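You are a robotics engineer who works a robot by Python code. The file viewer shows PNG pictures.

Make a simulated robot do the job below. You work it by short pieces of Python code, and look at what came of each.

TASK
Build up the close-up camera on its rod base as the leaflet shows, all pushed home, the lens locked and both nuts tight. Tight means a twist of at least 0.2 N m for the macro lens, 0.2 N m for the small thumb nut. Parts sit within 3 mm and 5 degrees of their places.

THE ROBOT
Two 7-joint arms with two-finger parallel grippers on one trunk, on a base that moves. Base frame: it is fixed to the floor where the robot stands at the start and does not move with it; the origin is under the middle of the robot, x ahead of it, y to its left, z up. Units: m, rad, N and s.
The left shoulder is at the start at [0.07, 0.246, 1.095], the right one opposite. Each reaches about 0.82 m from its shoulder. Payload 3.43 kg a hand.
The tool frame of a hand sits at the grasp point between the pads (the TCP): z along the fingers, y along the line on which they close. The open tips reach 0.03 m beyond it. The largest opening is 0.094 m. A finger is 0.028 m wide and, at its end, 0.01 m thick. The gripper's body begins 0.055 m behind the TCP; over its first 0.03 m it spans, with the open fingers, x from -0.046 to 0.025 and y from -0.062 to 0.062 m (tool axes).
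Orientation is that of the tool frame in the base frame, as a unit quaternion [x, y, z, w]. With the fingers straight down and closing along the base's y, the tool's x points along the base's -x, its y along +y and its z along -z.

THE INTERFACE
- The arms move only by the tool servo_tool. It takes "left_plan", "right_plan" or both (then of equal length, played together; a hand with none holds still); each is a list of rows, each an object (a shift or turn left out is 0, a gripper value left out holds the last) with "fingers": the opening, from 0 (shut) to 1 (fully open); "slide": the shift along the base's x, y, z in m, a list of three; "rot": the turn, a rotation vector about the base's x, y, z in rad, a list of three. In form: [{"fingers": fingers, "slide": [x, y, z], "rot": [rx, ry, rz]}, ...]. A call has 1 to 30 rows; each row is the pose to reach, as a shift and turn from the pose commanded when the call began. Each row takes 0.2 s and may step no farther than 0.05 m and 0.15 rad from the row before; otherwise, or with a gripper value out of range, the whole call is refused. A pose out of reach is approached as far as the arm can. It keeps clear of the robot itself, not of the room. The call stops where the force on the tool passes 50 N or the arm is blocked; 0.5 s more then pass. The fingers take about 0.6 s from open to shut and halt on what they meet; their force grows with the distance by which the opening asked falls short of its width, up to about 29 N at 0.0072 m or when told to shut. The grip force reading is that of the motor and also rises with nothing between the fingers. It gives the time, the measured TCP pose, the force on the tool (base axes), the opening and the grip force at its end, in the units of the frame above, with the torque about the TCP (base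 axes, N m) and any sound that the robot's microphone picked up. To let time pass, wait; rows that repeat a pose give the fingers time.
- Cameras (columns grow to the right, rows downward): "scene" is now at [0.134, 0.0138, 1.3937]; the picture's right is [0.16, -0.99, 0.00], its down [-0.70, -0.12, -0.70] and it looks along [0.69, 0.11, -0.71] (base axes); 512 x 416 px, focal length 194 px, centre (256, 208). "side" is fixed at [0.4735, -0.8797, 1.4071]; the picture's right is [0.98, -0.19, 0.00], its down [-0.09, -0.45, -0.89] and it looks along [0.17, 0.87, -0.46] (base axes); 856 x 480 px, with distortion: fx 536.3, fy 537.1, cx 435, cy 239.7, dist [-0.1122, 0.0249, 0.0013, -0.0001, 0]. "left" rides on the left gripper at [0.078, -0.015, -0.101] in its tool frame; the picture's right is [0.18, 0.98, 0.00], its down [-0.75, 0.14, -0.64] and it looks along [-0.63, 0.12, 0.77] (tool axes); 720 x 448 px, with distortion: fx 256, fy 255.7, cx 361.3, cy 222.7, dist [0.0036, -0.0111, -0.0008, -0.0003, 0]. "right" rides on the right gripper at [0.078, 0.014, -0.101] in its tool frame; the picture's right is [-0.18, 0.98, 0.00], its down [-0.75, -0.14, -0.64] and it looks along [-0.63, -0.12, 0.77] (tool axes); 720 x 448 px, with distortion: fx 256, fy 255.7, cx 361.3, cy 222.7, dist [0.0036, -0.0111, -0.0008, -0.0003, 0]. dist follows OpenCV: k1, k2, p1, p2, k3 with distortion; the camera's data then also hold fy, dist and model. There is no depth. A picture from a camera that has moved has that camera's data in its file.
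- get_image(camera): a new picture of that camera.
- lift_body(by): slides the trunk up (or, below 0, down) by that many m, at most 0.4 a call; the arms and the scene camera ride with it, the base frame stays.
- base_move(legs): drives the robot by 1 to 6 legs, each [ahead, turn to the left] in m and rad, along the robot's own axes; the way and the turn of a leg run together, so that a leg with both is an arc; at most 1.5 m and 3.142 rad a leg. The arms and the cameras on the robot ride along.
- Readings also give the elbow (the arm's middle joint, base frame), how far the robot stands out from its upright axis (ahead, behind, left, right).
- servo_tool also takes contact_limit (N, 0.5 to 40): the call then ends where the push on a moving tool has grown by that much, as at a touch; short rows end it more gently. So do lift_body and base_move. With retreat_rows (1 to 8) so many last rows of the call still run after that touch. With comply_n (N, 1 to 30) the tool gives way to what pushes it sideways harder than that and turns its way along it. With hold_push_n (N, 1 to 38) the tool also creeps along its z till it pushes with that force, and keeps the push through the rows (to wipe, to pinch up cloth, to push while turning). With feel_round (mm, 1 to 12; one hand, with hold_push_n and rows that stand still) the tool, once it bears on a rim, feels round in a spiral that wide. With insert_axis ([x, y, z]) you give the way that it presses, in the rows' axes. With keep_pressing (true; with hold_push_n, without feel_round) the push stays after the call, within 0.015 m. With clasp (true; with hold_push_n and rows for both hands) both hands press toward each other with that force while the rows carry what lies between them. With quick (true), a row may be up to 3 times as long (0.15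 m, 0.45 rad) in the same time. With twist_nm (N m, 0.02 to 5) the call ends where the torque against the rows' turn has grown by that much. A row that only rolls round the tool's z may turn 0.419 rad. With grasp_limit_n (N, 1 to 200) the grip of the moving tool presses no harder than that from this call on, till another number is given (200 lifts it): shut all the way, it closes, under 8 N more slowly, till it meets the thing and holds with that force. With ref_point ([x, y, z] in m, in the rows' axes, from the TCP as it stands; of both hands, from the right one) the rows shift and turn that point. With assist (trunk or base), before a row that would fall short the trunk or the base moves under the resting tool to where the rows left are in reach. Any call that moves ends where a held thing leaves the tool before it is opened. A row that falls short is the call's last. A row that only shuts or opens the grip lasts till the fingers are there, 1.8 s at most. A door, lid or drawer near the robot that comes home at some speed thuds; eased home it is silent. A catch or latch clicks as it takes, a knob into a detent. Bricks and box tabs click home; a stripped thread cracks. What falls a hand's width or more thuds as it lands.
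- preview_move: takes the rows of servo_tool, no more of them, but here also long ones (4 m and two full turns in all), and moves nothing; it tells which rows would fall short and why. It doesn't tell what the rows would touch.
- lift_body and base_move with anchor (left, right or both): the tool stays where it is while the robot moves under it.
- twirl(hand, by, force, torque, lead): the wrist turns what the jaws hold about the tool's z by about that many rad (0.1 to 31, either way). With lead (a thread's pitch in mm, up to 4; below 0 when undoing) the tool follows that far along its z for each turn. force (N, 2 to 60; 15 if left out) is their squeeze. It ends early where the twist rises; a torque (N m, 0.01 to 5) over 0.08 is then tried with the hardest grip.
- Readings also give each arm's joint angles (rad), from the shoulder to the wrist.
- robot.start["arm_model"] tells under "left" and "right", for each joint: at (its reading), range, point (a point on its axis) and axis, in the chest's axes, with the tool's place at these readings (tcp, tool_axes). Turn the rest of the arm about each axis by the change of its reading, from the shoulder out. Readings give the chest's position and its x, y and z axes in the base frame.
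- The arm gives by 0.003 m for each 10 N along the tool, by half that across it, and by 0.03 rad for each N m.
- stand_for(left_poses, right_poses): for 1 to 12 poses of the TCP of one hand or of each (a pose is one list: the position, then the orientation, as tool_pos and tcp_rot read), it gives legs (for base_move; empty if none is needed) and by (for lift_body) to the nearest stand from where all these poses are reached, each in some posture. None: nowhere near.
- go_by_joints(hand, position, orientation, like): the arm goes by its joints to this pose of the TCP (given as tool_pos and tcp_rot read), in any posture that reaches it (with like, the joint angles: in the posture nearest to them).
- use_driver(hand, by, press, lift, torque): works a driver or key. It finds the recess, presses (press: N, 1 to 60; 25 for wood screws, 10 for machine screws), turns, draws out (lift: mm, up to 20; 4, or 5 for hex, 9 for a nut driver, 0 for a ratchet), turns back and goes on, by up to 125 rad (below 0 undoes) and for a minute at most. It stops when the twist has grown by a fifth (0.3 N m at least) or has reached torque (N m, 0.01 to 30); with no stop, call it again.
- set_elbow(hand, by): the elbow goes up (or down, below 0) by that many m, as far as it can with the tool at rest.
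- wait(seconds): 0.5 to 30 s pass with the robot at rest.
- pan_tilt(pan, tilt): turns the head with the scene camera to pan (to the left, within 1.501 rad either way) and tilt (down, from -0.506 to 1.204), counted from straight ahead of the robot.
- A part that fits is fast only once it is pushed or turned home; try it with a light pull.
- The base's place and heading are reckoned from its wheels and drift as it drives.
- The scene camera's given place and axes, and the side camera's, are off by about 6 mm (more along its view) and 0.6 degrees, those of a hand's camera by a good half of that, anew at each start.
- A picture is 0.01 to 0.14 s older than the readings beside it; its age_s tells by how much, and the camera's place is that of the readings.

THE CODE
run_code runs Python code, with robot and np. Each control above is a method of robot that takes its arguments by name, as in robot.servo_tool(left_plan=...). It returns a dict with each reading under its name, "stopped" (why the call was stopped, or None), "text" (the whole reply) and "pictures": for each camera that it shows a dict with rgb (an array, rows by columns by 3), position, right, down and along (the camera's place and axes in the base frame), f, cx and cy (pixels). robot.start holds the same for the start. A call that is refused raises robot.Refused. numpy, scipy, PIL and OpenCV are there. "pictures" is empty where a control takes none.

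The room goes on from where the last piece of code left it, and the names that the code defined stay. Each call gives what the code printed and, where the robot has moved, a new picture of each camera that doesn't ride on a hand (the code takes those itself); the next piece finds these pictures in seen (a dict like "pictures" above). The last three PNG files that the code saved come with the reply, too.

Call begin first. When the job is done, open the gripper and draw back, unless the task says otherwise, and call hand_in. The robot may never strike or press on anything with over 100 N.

Request:
begin()

```text
The code runs in /workdir/runs/start0.
time_s: 0.0
left_tool_pos: [0.5193, 0.2718, 1.1809]
left_tcp_rot: [-0.001, 1.0, 0.0, -0.001]
left_wrist_force: [0.2, 0.2, 0.4]
left_ft_torque: [0.05, -0.03, 0.01]
left_opening: 0.0939
left_grasp_force: 0.0
left_joint angles: [2.822, 0.23, 0.195, 1.33, 0.312, -1.857, 0.719]
left_elbow: [0.188, 0.3053, 1.3564]
right_tool_pos: [0.3469, -0.0922, 1.1956]
right_tcp_rot: [0.001, 1.0, 0.001, 0.0]
right_wrist_force: [0.5, 0.2, 0.2]
right_ft_torque: [0.01, -0.01, 0.03]
right_opening: 0.094
right_grasp_force: 0.2
right_joint angles: [2.635, 0.6, 1.286, 1.827, 1.754, 2.122, -2.704]
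right_elbow: [0.2002, -0.3841, 1.314]
trunk travel left (down, up): [-0.675, 0.165]
robot x, y, heading: [-0.0006, -0.0006, 0.003]
stands out: [0.58, 0.272, 0.368, 0.456]
chest position: [0.0007, -0.0001, 1.0947]
chest axes: [[1.0, 0.0, -0.0001], [0.0, 1.0, 0.0], [0.0001, 0.0, 1.0]]
head pan, tilt: [0.162, 0.794]
at 0 s; pictures: scene, side
```

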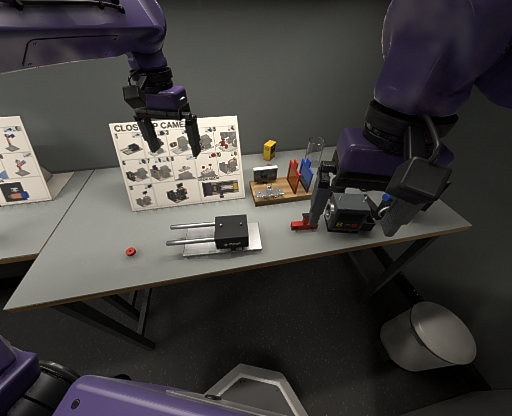

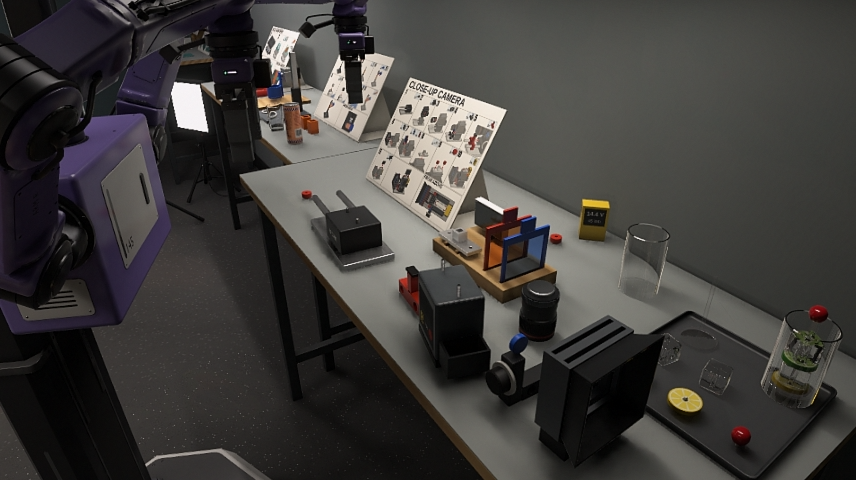

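```python
import numpy as np, cv2, json
from PIL import Image
from scipy.spatial.transform import Rotation as R
print(robot.start.keys())
print(robot.start['arm_model'])
def save(p,name,scale=1,crop=None):
    im=p['rgb'] if isinstance(p,dict) else p
    if crop is not None:
        x0,y0,x1,y1=crop; im=im[y0:y1,x0:x1]
    if scale!=1: im=cv2.resize(im,None,fx=scale,fy=scale,interpolation=cv2.INTER_CUBIC)
    Image.fromarray(im).save(name)
r=robot.get_image(camera='left'); print(r.keys()); pl=r['pictures']['left']; print({k:v for k,v in pl.items() if k!='rgb'})
r=robot.get_image(camera='right'); pr=r['pictures']['right']
save(pl,'l.png',1.5); save(pr,'r.png',1.5)
print(r['text'])
```

```text
dict_keys(['stopped', 'text', 'time_s', 'left_tool_pos', 'left_tcp_rot', 'left_wrist_force', 'left_ft_torque', 'left_opening', 'left_grasp_force', 'left_joint angles', 'left_elbow', 'right_tool_pos', 'right_tcp_rot', 'right_wrist_force', 'right_ft_torque', 'right_opening', 'right_grasp_force', 'right_joint angles', 'right_elbow', 'trunk travel left (down, up)', 'robot x, y, heading', 'stands out', 'chest position', 'chest axes', 'head pan, tilt', 'pictures', 'arm_model'])
{'left': {'at': [2.82185, 0.22969, 0.19478, 1.32959, 0.31294, -1.85755, 0.71873], 'range': [[-1.15192, 2.96706], [-0.40143, 2.56563], [-2.56563, 2.56563], [0.03491, 2.51327], [-2.86234, 2.86234], [-2.86234, 2.86234], [-3.00197, 3.00197]], 'point': [[0.0699, 0.177, 0.0001], [0.0699, 0.2463, 0.0001], [0.0964, 0.266, 0.0804], [0.1865, 0.3066, 0.2598], [0.2947, 0.3007, 0.2843], [0.5201, 0.2715, 0.2757], [0.5201, 0.2715, 0.2207]], 'axis': [[0.0, -1.0, 0.0], [-0.9494, 0.0, 0.3142], [-0.306, -0.2277, -0.9244], [0.1135, 0.9553, -0.2729], [-0.991, 0.1286, 0.0379], [-0.5702, -0.6518, 0.5], [-0.0002, -0.0001, 1.0]], 'slides':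 [False, False, False, False, False, False, False], 'tcp': [0.5201, 0.2715, 0.0857], 'tool_axes': [[-1.0, 0.0, -0.0002], [0.0, 1.0, 0.0001], [0.0002, 0.0001, -1.0]]}, 'right': {'at': [2.63475, 0.60039, 1.28683, 1.82788, 1.75423, 2.12232, -2.70386], 'range': [[-1.15192, 2.96706], [-0.40143, 2.56563], [-2.56563, 2.56563], [0.03491, 2.51327], [-2.86234, 2.86234], [-2.86234, 2.86234], [-3.00197, 3.00197]], 'point': [[0.0699, -0.1771, 0.0001], [0.0699, -0.2463, 0.0001], [0.1046, -0.2954, 0.0627], [0.2009, -0.3864, 0.219], [0.2579, -0.2993, 0.2576], [0.3466, -0.0924, 0.2903], [0.3466, -0.0924, 0.2353]], 'axis': [[0.0, -1.0, 0.0], [0.8743, 0.0, -0.4853], [0.4004, -0.5651, 0.7214], [-0.7625, 0.2312, 0.6043], [0.3898, 0.9096, 0.1437], [-0.3652, 0.7853, -0.4999], [0.0009, 0.0008, -1.0]], 'slides': [False, False, False, False, False, False, False], 'tcp': [0.3467, -0.0923, 0.1003], 'tool_axes': [[-1.0, 0.0018, -0.0009], [0.0018, 1.0, 0.0008], [0.0009, 0.0008, -1.0]]}}
dict_keys(['stopped', 'text', 'taken', 'pictures'])
{'position': array([0.442 , 0.2565, 1.2809]), 'right': array([-1.849e-01,  9.827e-01, -4.000e-04]), 'down': array([0.753 , 0.142 , 0.6425]), 'along': array([ 0.6315,  0.1184, -0.7662]), 'f': 256.0, 'cx': 361.3, 'cy': 222.7, 'fy': 255.7, 'dist': array([ 0.0036, -0.0111, -0.0008, -0.0003,  0.    ]), 'model': 'radial', 'age_s': 0.046}
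taken
at 0 s; pictures: l.png, r.png
```

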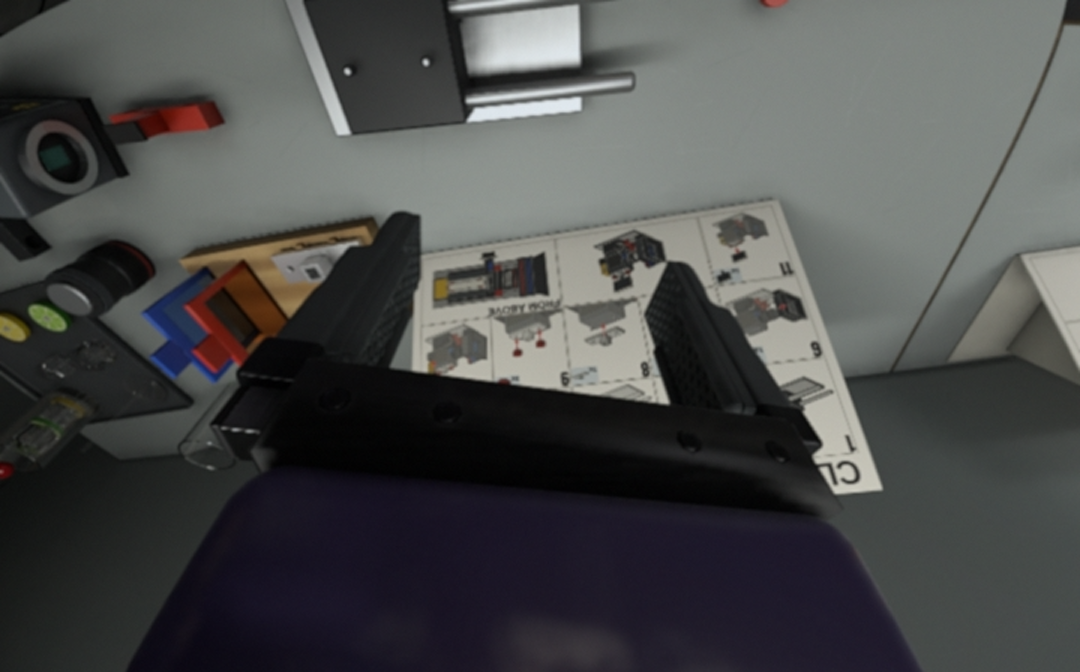

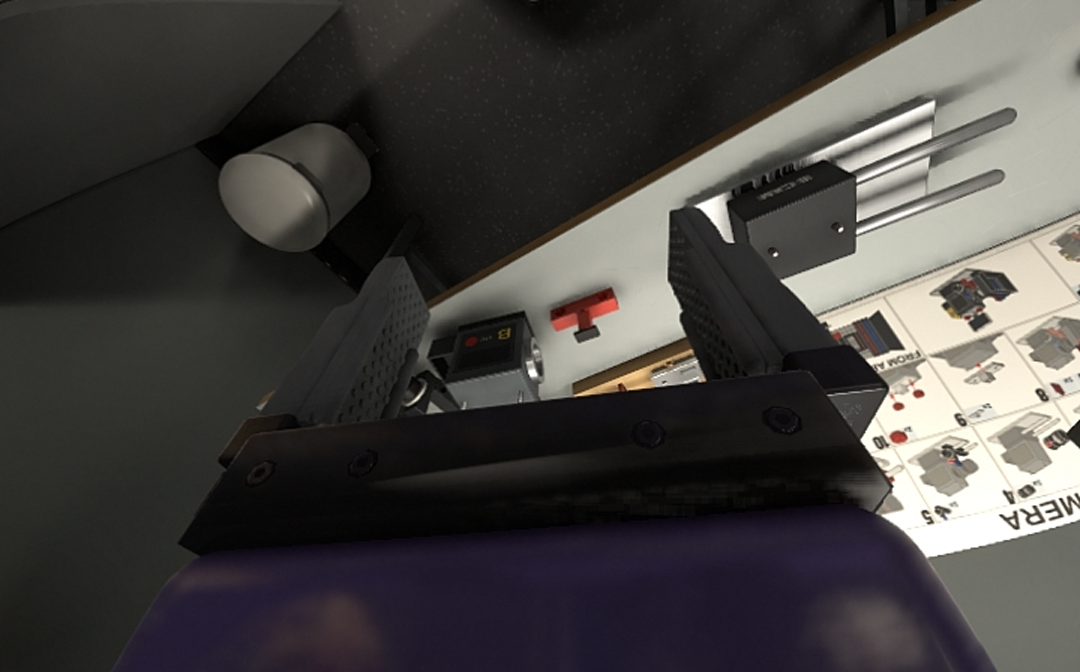

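```python
def Kd(p):
    K=np.array([[p['f'],0,p['cx']],[0,p.get('fy',p['f']),p['cy']],[0,0,1.]])
    d=np.array(p.get('dist',np.zeros(5)),float)
    return K,d
def camR(p):
    M=np.stack([p['right'],p['down'],p['along']],1).astype(float)
    u,s,vt=np.linalg.svd(M); return u@vt
def ray(p,u,v):
    K,d=Kd(p)
    xy=cv2.undistortPointsIter(np.array([[[u,v]]],float),K,d,None,None,(cv2.TERM_CRITERIA_COUNT|cv2.TERM_CRITERIA_EPS,50,1e-9))[0,0]
    w=camR(p)@np.array([xy[0],xy[1],1.]); return np.array(p['position'],float),w/np.linalg.norm(w)
def proj(p,X):
    K,d=Kd(p); X=np.atleast_2d(np.array(X,float))
    Xc=(X-np.array(p['position']))@camR(p)
    uv,_=cv2.projectPoints(Xc.reshape(-1,1,3),np.zeros(3),np.zeros(3),K,d)
    return uv.reshape(-1,2)
def onz(p,u,v,z):
    o,w=ray(p,u,v); return o+w*(z-o[2])/w[2]
def onplane(p,u,v,P0,n):
    o,w=ray(p,u,v); return o+w*np.dot(np.array(P0)-o,n)/np.dot(w,n)
def tri(*obs):
    A=np.zeros((3,3)); b=np.zeros(3); rs=[]
    for p,u,v in obs:
        o,w=ray(p,u,v); M=np.eye(3)-np.outer(w,w); A+=M; b+=M@o; rs.append((o,M))
    X=np.linalg.solve(A,b)
    return X,[round(float(np.linalg.norm(M@(X-o))*1000),1) for o,M in rs]
np.set_printoptions(precision=4,suppress=True,linewidth=150)
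S0=robot.start['pictures']['scene']; D0=robot.start['pictures']['side']
print('nut1',tri((S0,131,251),(D0,307,194),(pl,774/1.5,-2)))
print('leaflet BL',tri((S0,131,210),(D0,366,178),(pl,777/1.5,199/1.5)))
print('leaflet TL',tri((S0,110,123),(D0,410,78),(pl,882/1.5,489/1.5)))
print('leaflet TR',tri((S0,238,116),(D0,507,110)))
print('leaflet BR',tri((S0,245,201),(D0,446,233)))
print('rod end far',tri((S0,170,227),(D0,339,192),(pl,633/1.5,80/1.5),(pr,1003/1.5,176/1.5)))
save(D0,'d.png',3,(280,60,700,480))
save(S0,'s.png',4,(100,100,440,280))
```

```text
nut1 (array([0.3932, 0.4421, 0.8723]), [4.8, 1.8, 5.0])
leaflet BL (array([0.5506, 0.5441, 0.8683]), [10.4, 3.9, 7.7])
leaflet TL (array([0.6885, 0.588 , 1.129 ]), [7.3, 1.2, 7.5])
leaflet TR (array([0.8377, 0.195 , 1.1288]), [0.5, 0.5])
leaflet BR (array([0.6929, 0.1518, 0.864 ]), [9.9, 9.9])
rod end far (array([0.4706, 0.3405, 0.915 ]), [3.0, 4.9, 4.9, 4.8])
at 0 s; pictures: d.png, s.png
```

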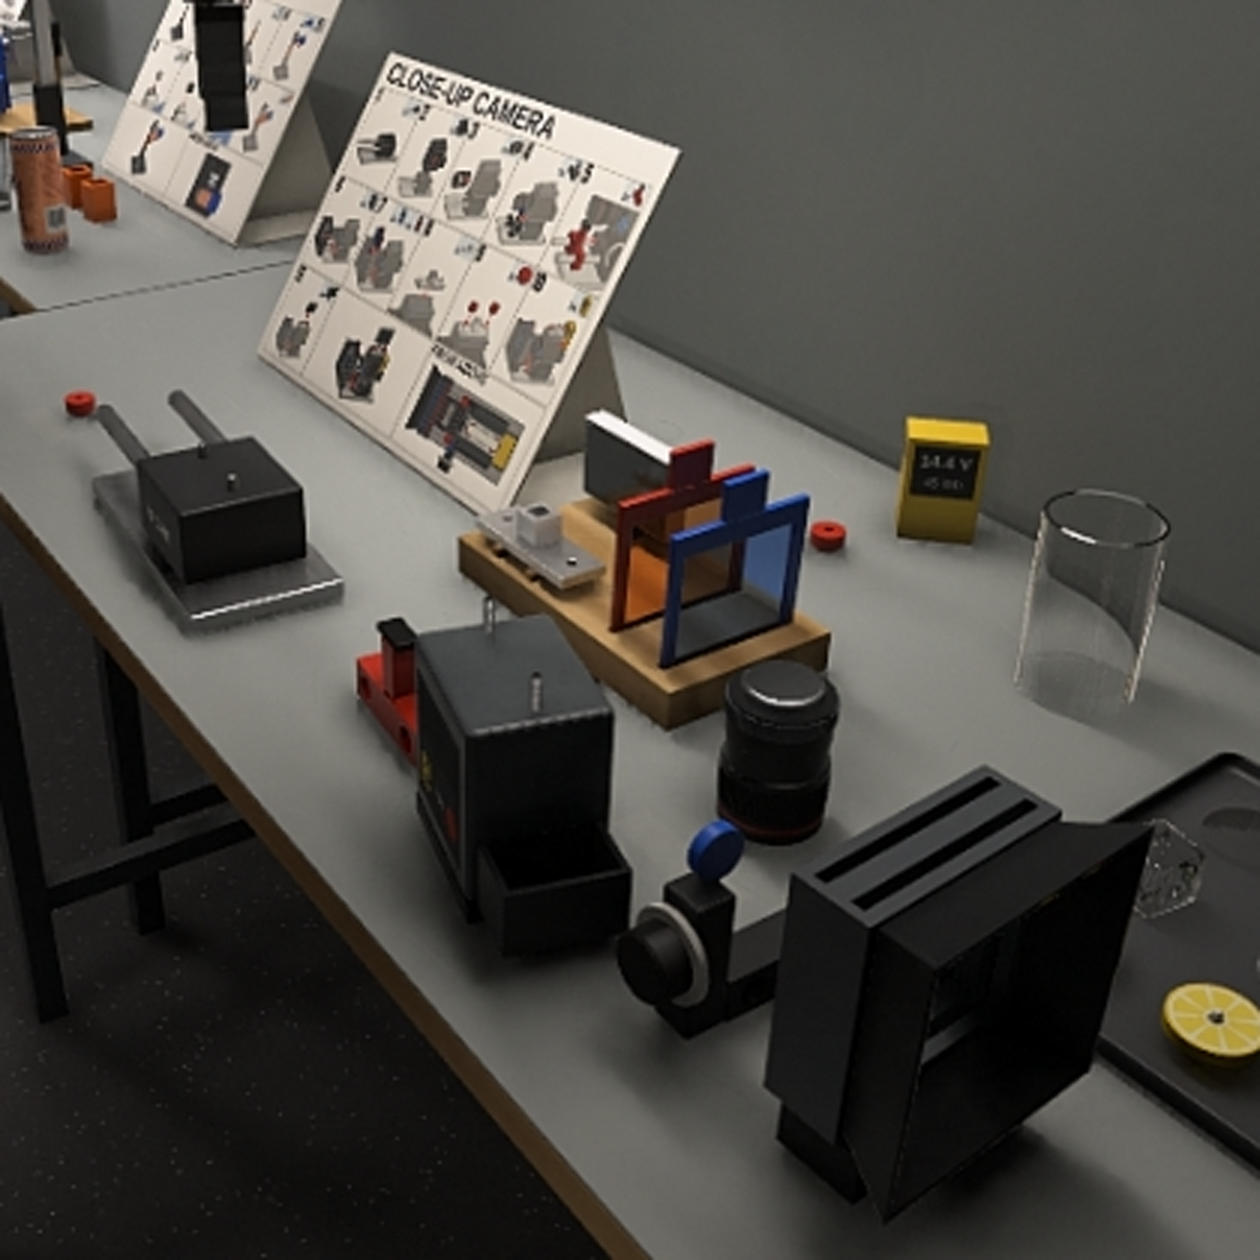

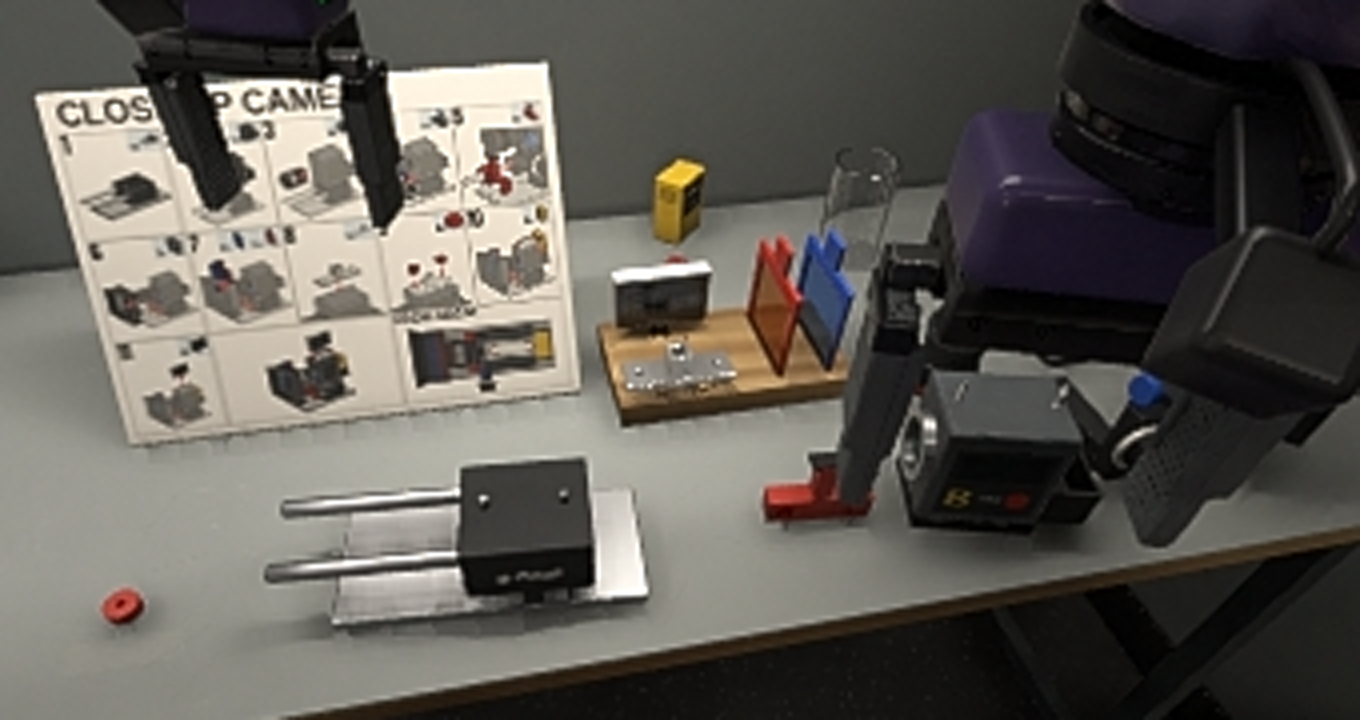

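```python
ST={}
def upd(r):
    for k,v in r.items():
        if k not in('pictures','text'): ST[k]=v
    return r
upd(robot.start)
def pose(h): return np.array(ST[h+'_tool_pos'],float),R.from_quat(ST[h+'_tcp_rot'])
def Rzx(z,x):
    z=np.array(z,float); z/=np.linalg.norm(z); x=np.array(x,float); x=x-z*np.dot(x,z); x/=np.linalg.norm(x)
    return R.from_matrix(np.stack([x,np.cross(z,x),z],1))
def brief(r,h=None):
    s='t=%.1f stop=%s'%(r['time_s'],r['stopped'])
    for k in ([h] if h else ['left','right']):
        if k+'_tool_pos' in r:
            s+='\n  %s p=%s q=%s F=%s T=%s op=%s g=%s j=%s'%(k,r[k+'_tool_pos'],r[k+'_tcp_rot'],r[k+'_wrist_force'],r[k+'_ft_torque'],r[k+'_opening'],r[k+'_grasp_force'],r[k+'_joint angles'])
    known=('time_s','left_','right_','trunk travel','robot x','stands out','chest ','head pan')
    ex=[l for l in r['text'].split('\n') if not l.startswith(known)]
    if ex: s+='\n  >> '+' | '.join(ex)
    print(s)
def rows_to(p0,r0,p1,r1,step=0.03,rstep=0.12,fingers=None,nmin=1):
    dp=np.array(p1)-p0; rv=(r1*r0.inv()).as_rotvec()
    n=max(nmin,int(np.ceil(np.linalg.norm(dp)/step)),int(np.ceil(np.linalg.norm(rv)/rstep)))
    rows=[]
    for i in range(1,n+1):
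        d={'slide':(dp*i/n).tolist(),'rot':(rv*i/n).tolist()}
        if fingers is not None: d['fingers']=fingers
        rows.append(d)
    return rows
def prev(h,p1,r1=None):
    p0,r0=pose(h); r1=r0 if r1 is None else r1
    rows=rows_to(p0,r0,p1,r1,step=0.05,rstep=0.15)[:30]
    r=robot.preview_move(**{h+'_plan':rows}); print(r['text']); return r
# arm model
AM=robot.start['arm_model']
def fk(h,q,full=False):
    m=AM[h]; Rm=np.eye(3); t=np.zeros(3); pts=[]; axs=[]
    for i in range(7):
        a=np.array(m['axis'][i]); a=a/np.linalg.norm(a); p=np.array(m['point'][i])
        pts.append(Rm@p+t); axs.append(Rm@a)
        Ri=R.from_rotvec(a*(q[i]-m['at'][i])).as_matrix(); ti=p-Ri@p
        t=Rm@ti+t; Rm=Rm@Ri
    P=Rm@np.array(m['tcp'])+t; A=Rm@np.array(m['tool_axes']).T
    return (P,A,np.array(pts),np.array(axs)) if full else (P,A)
print(fk('left',ST['left_joint angles']))
BL=np.array([0.5506,0.5441,0.866]);BR=np.array([0.6929,0.1518,0.866]);TL=np.array([0.6885,0.588,1.129]);TR=np.array([0.8377,0.195,1.129])
le=(BR-BL+TR-TL); le/=np.linalg.norm(le); lu=(TL-BL+TR-BR); lu-=le*lu.dot(le); lu/=np.linalg.norm(lu); ln=np.cross(le,lu)
print(le,lu,ln)
# overview pose of left hand: camera below
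Rl=Rzx(-ln,-lu)
cam=BL+le*0.21+lu*0.15+ln*0.27
tcp=cam-Rl.apply([0.078,-0.015,-0.101]); print(cam,tcp)
prev('left',tcp,Rl)
```

```text
(array([0.5201, 0.2716, 0.0856]), array([[-1.    , -0.0003,  0.0005],
       [-0.0003,  1.    ,  0.0004],
       [-0.0005,  0.0004, -1.    ]]))
[ 0.348  -0.9375  0.    ] [0.459  0.1704 0.872 ] [-0.8175 -0.3034  0.4896]
[0.4718 0.2909 1.129 ] [0.585  0.3489 1.1475]
every row is in reach
at 0 s; pictures: scene, side
```

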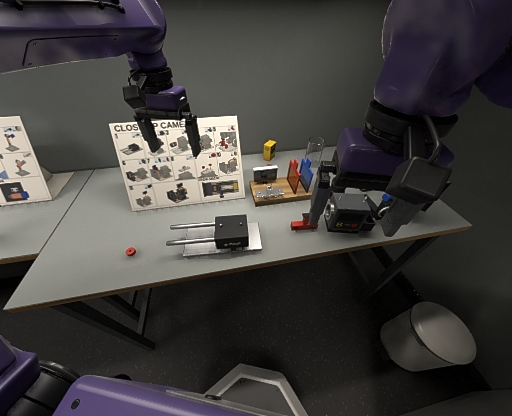

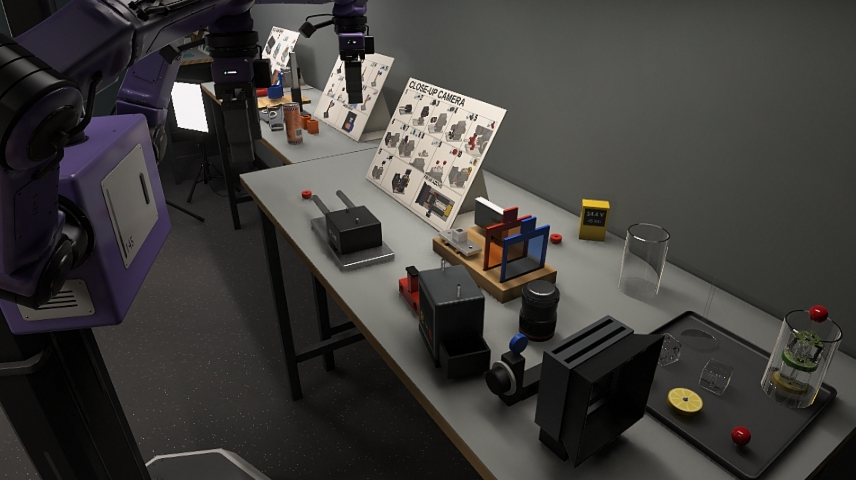

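```python
def move(h,p1=None,r1=None,step=0.03,rstep=0.12,fingers=None,quiet=False,nmin=1,**kw):
    p0,r0=pose(h)
    p1=p0 if p1 is None else np.array(p1,float); r1=r0 if r1 is None else r1
    rows=rows_to(p0,r0,p1,r1,step,rstep,fingers,nmin)
    if len(rows)>30:
        k=30/len(rows)*0.999
        r=move(h,p0+(p1-p0)*k,R.from_rotvec((r1*r0.inv()).as_rotvec()*k)*r0,step,rstep,fingers,True,**kw)
        if r['stopped']: brief(r,h); return r
        return move(h,p1,r1,step,rstep,fingers,quiet,**kw)
    r=upd(robot.servo_tool(**{h+'_plan':rows},**kw))
    if not quiet or r['stopped']: brief(r,h)
    return r
def pic(c): return robot.get_image(camera=c)['pictures'][c]
def rect(p,O,ex,ey,w,h,res=0.0005,interp=cv2.INTER_CUBIC):
    # orthographic view of plane: O top-left, ex to the right, ey downward
    nx,ny=int(w/res),int(h/res)
    gx,gy=np.meshgrid(np.arange(nx)*res,np.arange(ny)*res)
    X=np.array(O)+gx[...,None]*np.array(ex)+gy[...,None]*np.array(ey)
    Xc=(X-np.array(p['position']))@camR(p); K,d=Kd(p)
    z=np.maximum(Xc[...,2],1e-4); x=Xc[...,0]/z; y=Xc[...,1]/z; r2=x*x+y*y
    k=1+d[0]*r2+d[1]*r2*r2+d[4]*r2**3
    xd=x*k+2*d[2]*x*y+d[3]*(r2+2*x*x); yd=y*k+d[2]*(r2+2*y*y)+2*d[3]*x*y
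    u=K[0,0]*xd+K[0,2]; v=K[1,1]*yd+K[1,2]; u[r2>3.5]=-10
    return cv2.remap(p['rgb'],u.astype(np.float32),v.astype(np.float32),interp)
r=move('left',tcp,Rl)
p=pic('left'); save(p,'l.png',1.5)
save(rect(p,BL+lu*0.31-le*0.01,le,-lu,0.44,0.32,0.0004),'rect.png')
```

```text
t=2.6 stop=None
  left p=[0.5862, 0.3478, 1.1473] q=[-0.152, 0.849, 0.088, 0.497] F=[0.2, 1.2, 0.4] T=[0.03, 0.0, -0.01] op=0.0939 g=0.1 j=[2.918, 0.846, 0.405, 1.99, -1.656, -1.093, 1.716]
  >> left joints allow a turn about the tool's z of: [4.712, -1.222]
at 3 s; pictures: scene, side, l.png, rect.png
```

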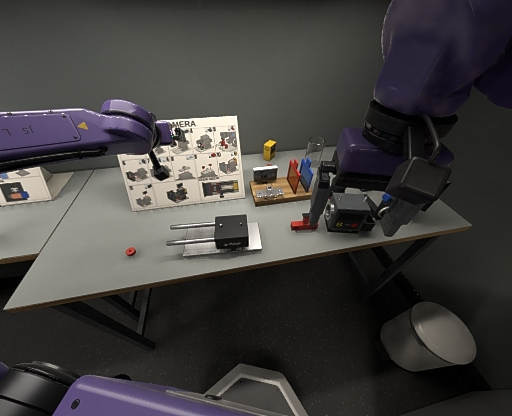

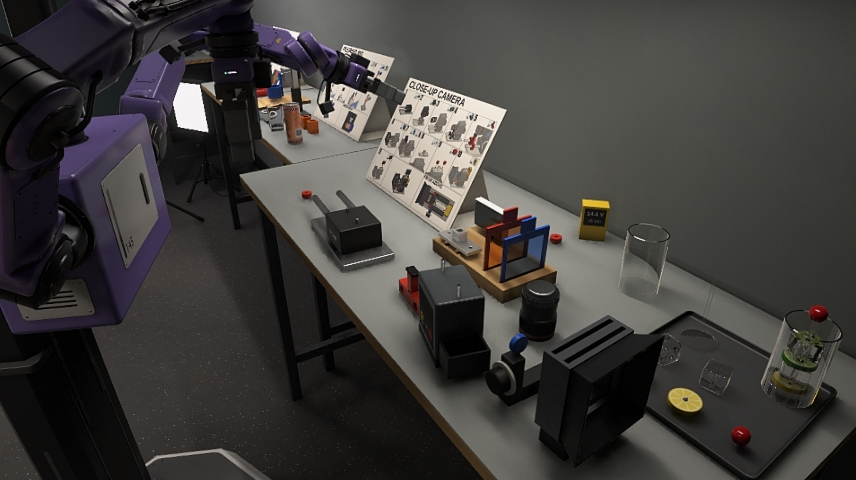

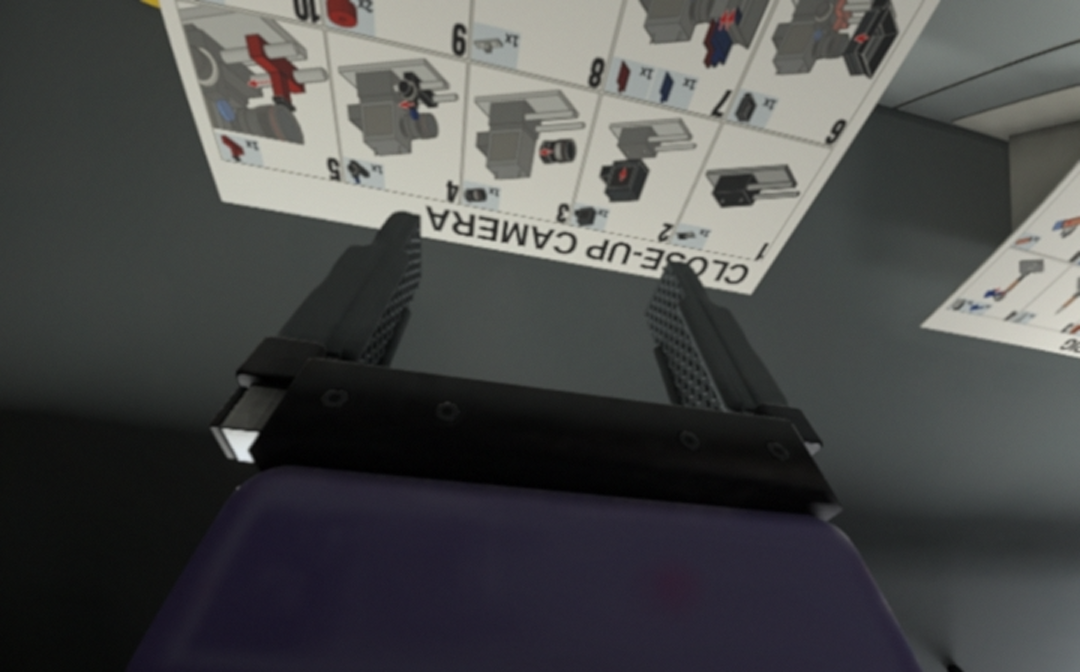

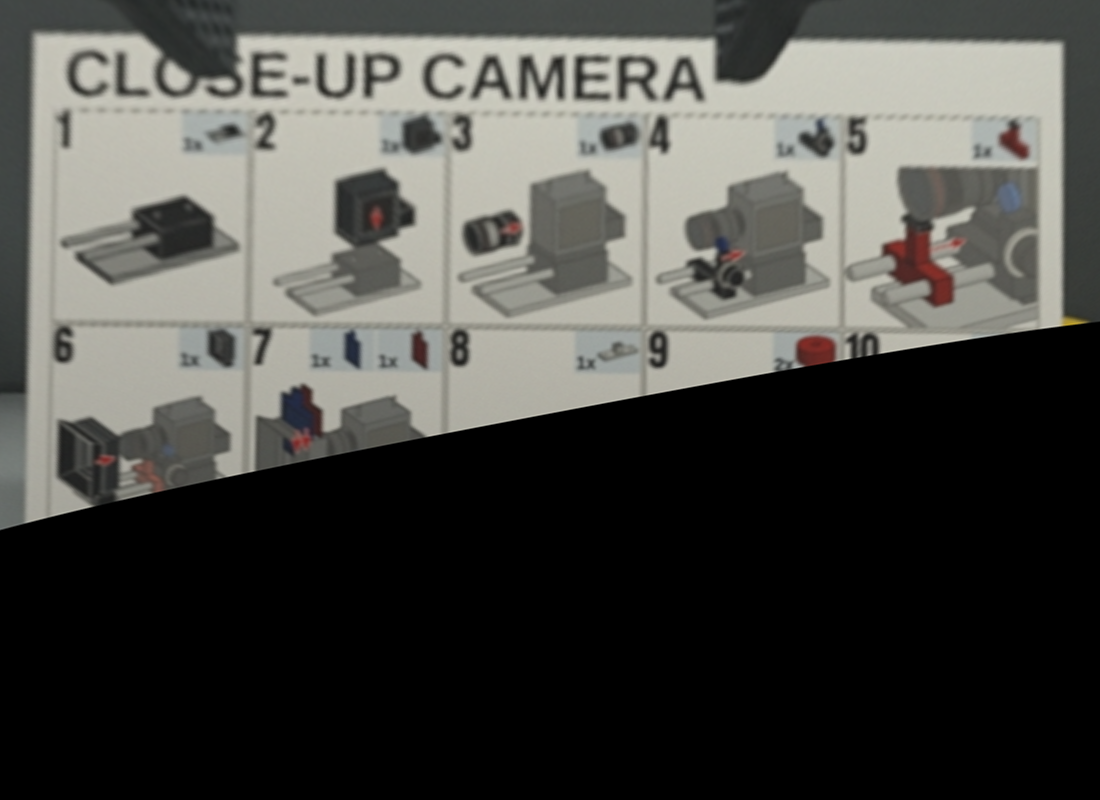

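```python
LP={}
def leafpose(a,b,d,tilt=0,h='left'):
    Rr=R.from_rotvec(-le*tilt)*Rl if tilt else Rl
    cam=BL+le*a+lu*b+ln*d
    off=[0.078,-0.015,-0.101] if h=='left' else [0.078,0.014,-0.101]
    return cam-Rr.apply(off),Rr
for a,b in [(0.09,0.16),(0.22,0.16),(0.34,0.16),(0.34,0.075),(0.22,0.075),(0.09,0.075)]:
    t,Rr=leafpose(a,b,0.165)
    r=move('left',t,Rr,quiet=True); print(a,b,t,pose('left')[0],r['stopped'])
    if r['stopped']: break
    robot.wait(seconds=0.5)
    LP[(a,b)]=pic('left')
def panel(key,a0,b1,w,h,res=0.0002): return rect(LP[key],BL+lu*b1+le*a0,le,-lu,w,h,res)
top=np.hstack([panel((0.09,0.16),0.005,0.27,0.165,0.095,0.00025),panel((0.22,0.16),0.165,0.27,0.085,0.095,0.00025)])
top2=panel((0.34,0.16),0.245,0.27,0.17,0.095,0.00016)
mid=np.hstack([panel((0.09,0.075),0.005,0.185,0.165,0.095,0.00025),panel((0.22,0.075),0.165,0.185,0.085,0.095,0.00025)])
mid2=panel((0.34,0.075),0.245,0.185,0.17,0.095,0.00016)
save(np.vstack([top,mid]),'a.png',1.5); save(np.vstack([top2,mid2]),'b.png')
```

```text
0.09 0.16 [0.6336 0.4949 1.1049] [0.6338 0.4963 1.1049] None
0.22 0.16 [0.6789 0.373  1.1049] [0.679  0.3722 1.106 ] None
0.34 0.16 [0.7206 0.2605 1.1049] [0.7198 0.2606 1.1041] None
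0.34 0.075 [0.6816 0.2461 1.0307] [0.6813 0.2469 1.0302] None
0.22 0.075 [0.6398 0.3586 1.0307] [0.6403 0.357  1.0314] None
0.09 0.075 [0.5946 0.4804 1.0307] [0.5958 0.4798 1.0298] None
at 15 s; pictures: scene, side, a.png, b.png
```

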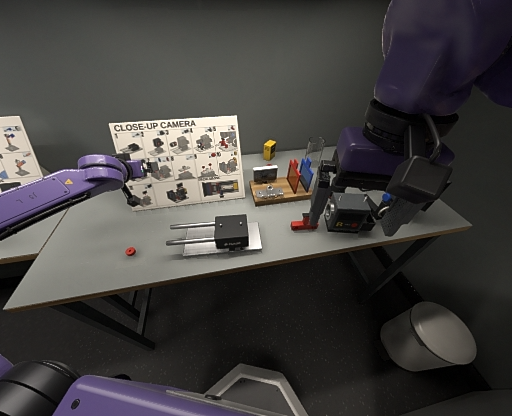

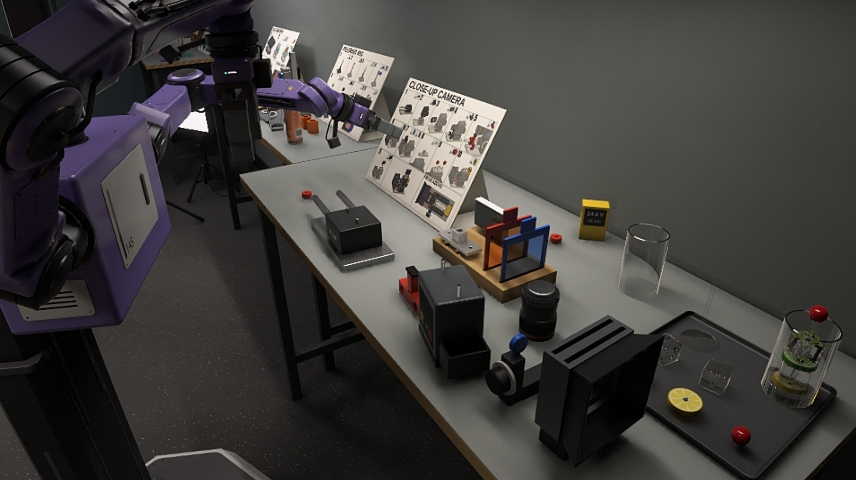

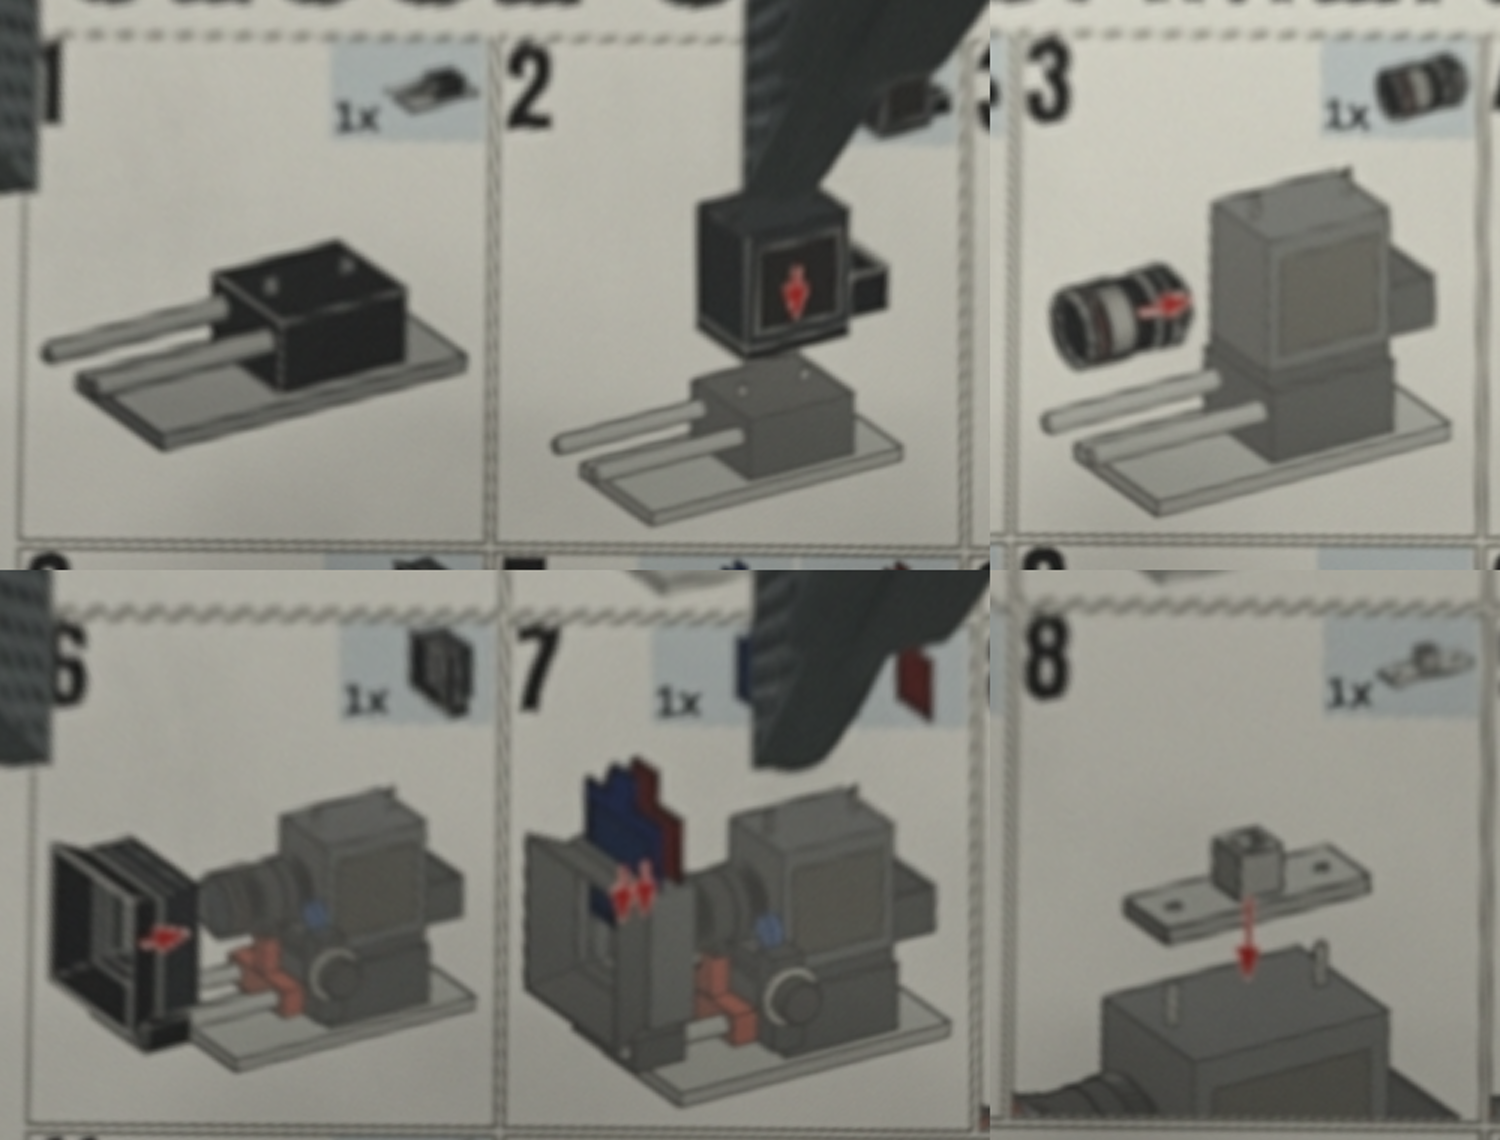

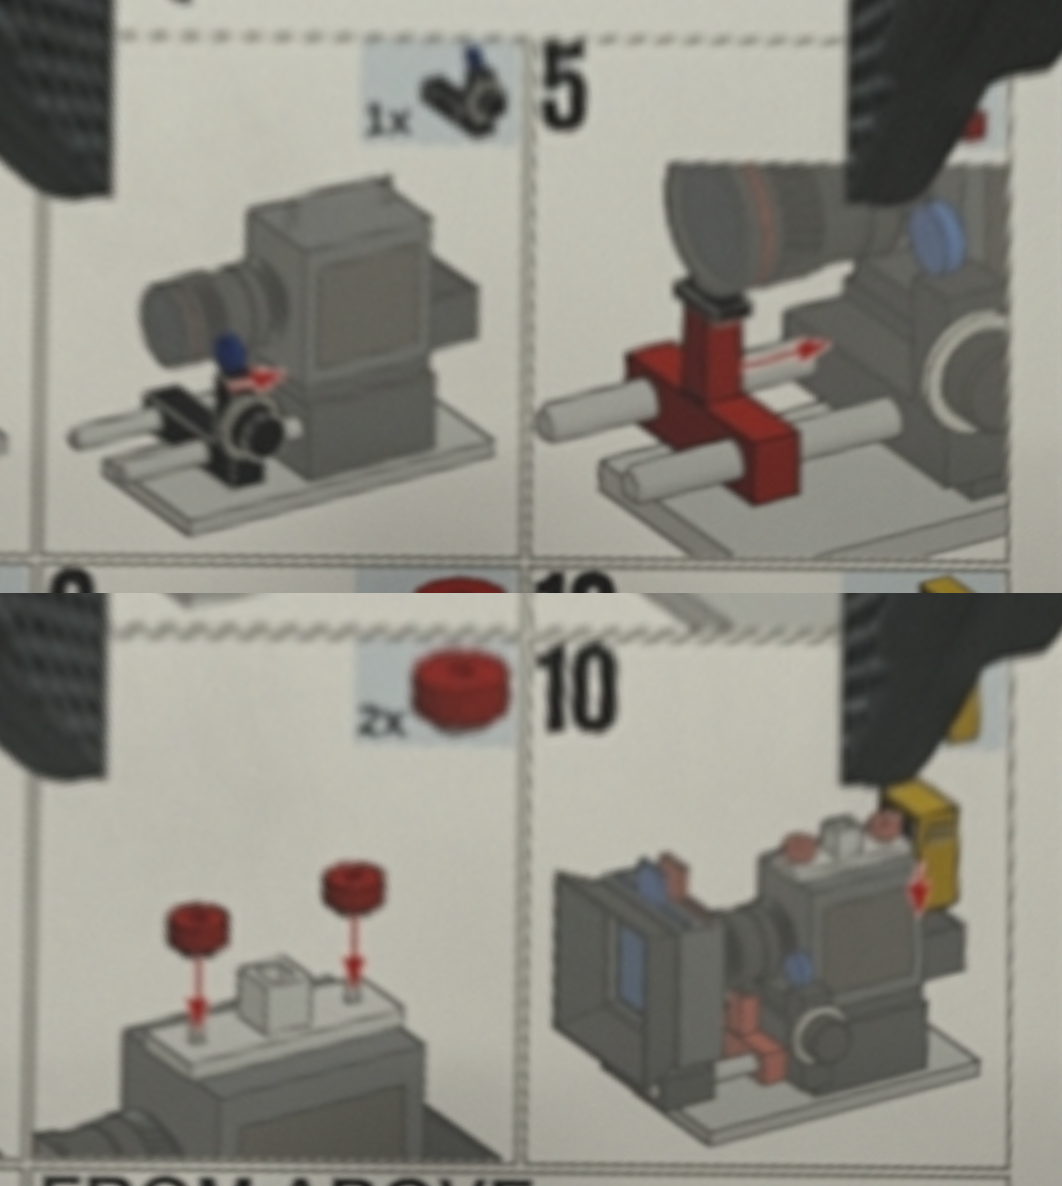

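```python
for a,b in [(0.07,0.06),(0.19,0.06),(0.34,0.06)]:
    t,Rr=leafpose(a,b,0.19,tilt=0.44)
    if a==0.07:
        t0,_=leafpose(a,b+0.02,0.23,tilt=0.44); move('left',t0,Rr,quiet=True)
    r=move('left',t,Rr,quiet=True); print(a,b,t,pose('left')[0],r['stopped'])
    if r['stopped']: break
    robot.wait(seconds=0.5)
    LP[(a,b)]=pic('left')
save(np.hstack([panel((0.07,0.06),0.005,0.1,0.09,0.1,0.00016),panel((0.19,0.06),0.11,0.1,0.13,0.1,0.00016)]),'a.png')
save(panel((0.34,0.06),0.245,0.1,0.17,0.1,0.00012),'b.png')
```

```text
0.07 0.06 [0.5565 0.4876 0.9744] [0.557  0.4887 0.9716] None
0.19 0.06 [0.5982 0.3751 0.9744] [0.598  0.3737 0.9753] None
0.34 0.06 [0.6504 0.2345 0.9744] [0.6512 0.2342 0.9746] None
at 22 s; pictures: scene, side, a.png, b.png
```

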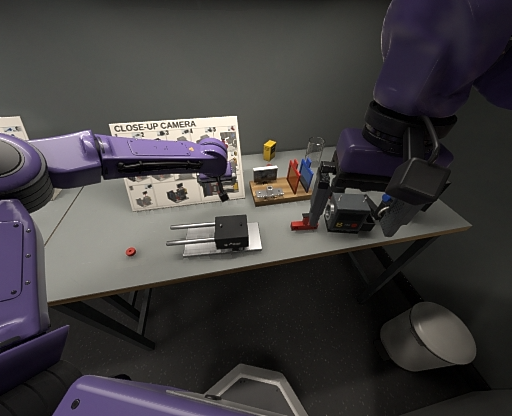

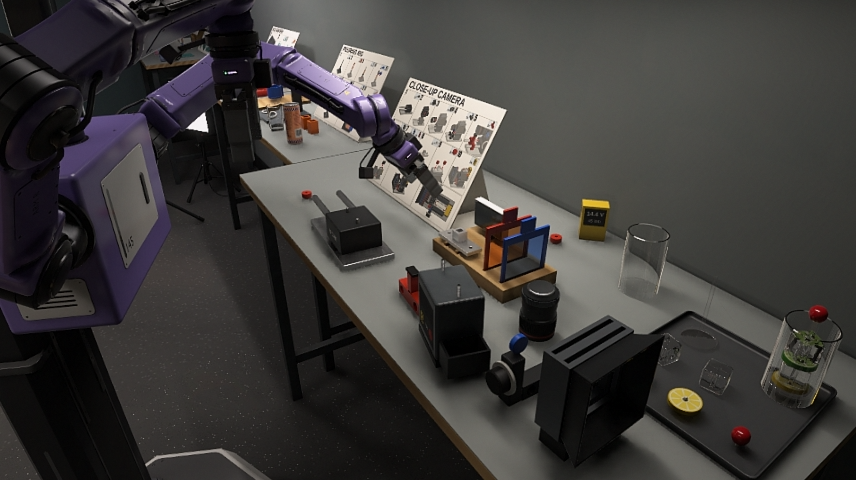

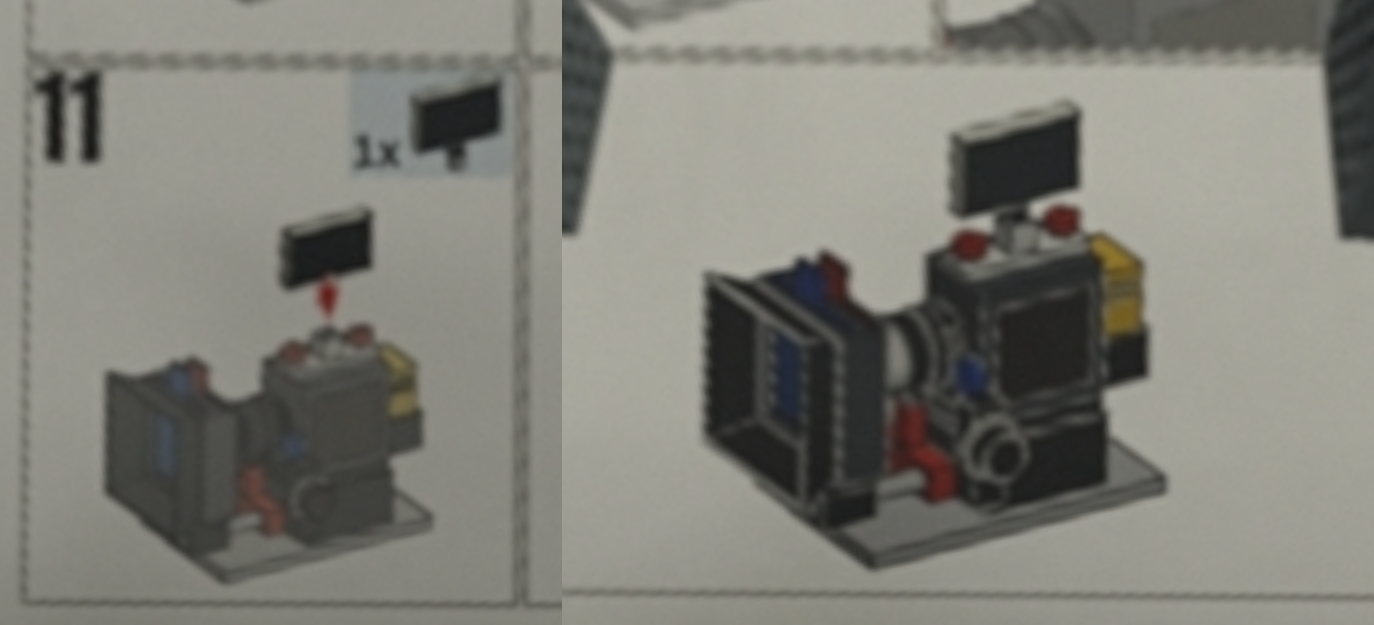

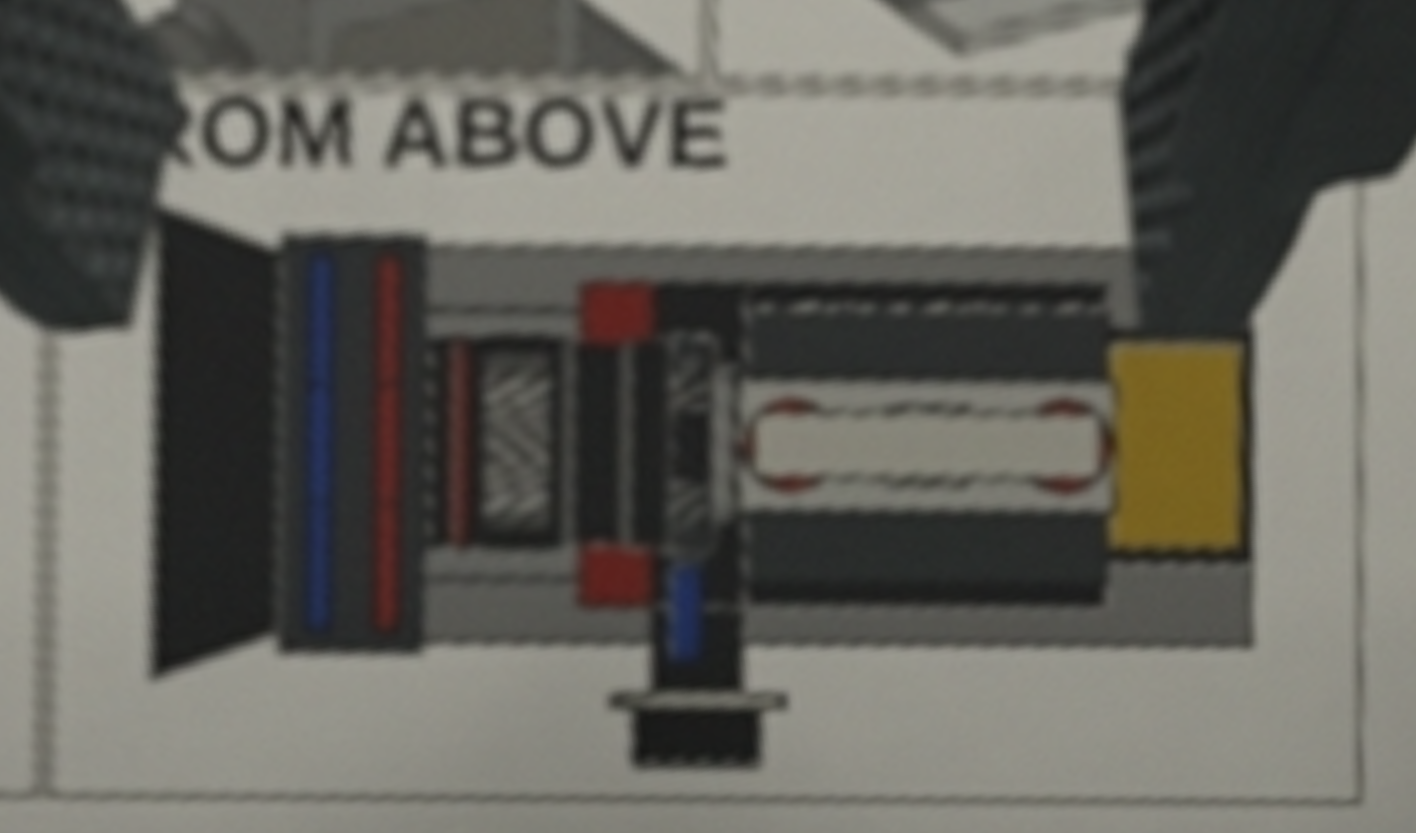

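```python
def Rd(yaw=0,pitch=0,roll=0):
    # fingers down; yaw about z; pitch>0 points the fingers forward (away from camera side)
    return R.from_rotvec([0,0,yaw])*R.from_rotvec([0,-pitch,0])*R.from_rotvec([roll,0,0])*R.from_quat([0,1,0,0])
TY=0.34
move('left',[0.56,0.25,1.10],Rd(TY,0.3),quiet=True)
move('left',[0.47,0.27,1.08],Rd(TY,0.0))
SV={}
SV['L1']=pic('left')
move('right',[0.54,-0.20,1.16],Rd(TY,0.0))
SV['R1']=pic('right')
save(SV['L1']['rgb'][::-1,::-1],'l.png',2,(0,150,720,448)); save(SV['R1']['rgb'][::-1,::-1],'r.png',2,(0,150,720,448))
```

```text
t=25.8 stop=None
  left p=[0.4695, 0.2689, 1.0814] q=[-0.167, 0.986, -0.002, 0.001] F=[-0.8, 0.6, -0.8] T=[-0.02, 0.01, 0.01] op=0.0939 g=0.1 j=[2.623, 0.869, 0.77, 1.798, -0.365, -1.876, 1.592]
  >> left joints allow a turn about the tool's z of: [5.411, -2.618]
t=27.0 stop=None
  right p=[0.417, -0.1321, 1.1821] q=[-0.055, 0.998, 0.003, 0.001] F=[0.6, -0.9, 0.1] T=[-0.03, 0.0, 0.01] op=0.094 g=0.0 j=[2.56, 0.625, 1.189, 1.7, 1.627, 2.14, -3.009]
  >> right hand out of reach, approached as far as the arm can: row 3 (row 3: joint 7 at its end (1 is at the shoulder); short by 0.004 m and 0.017 rad) | right joints allow a turn about the tool's z of: [6.109, 0.0]
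at 27 s; pictures: scene, side, l.png, r.png
```

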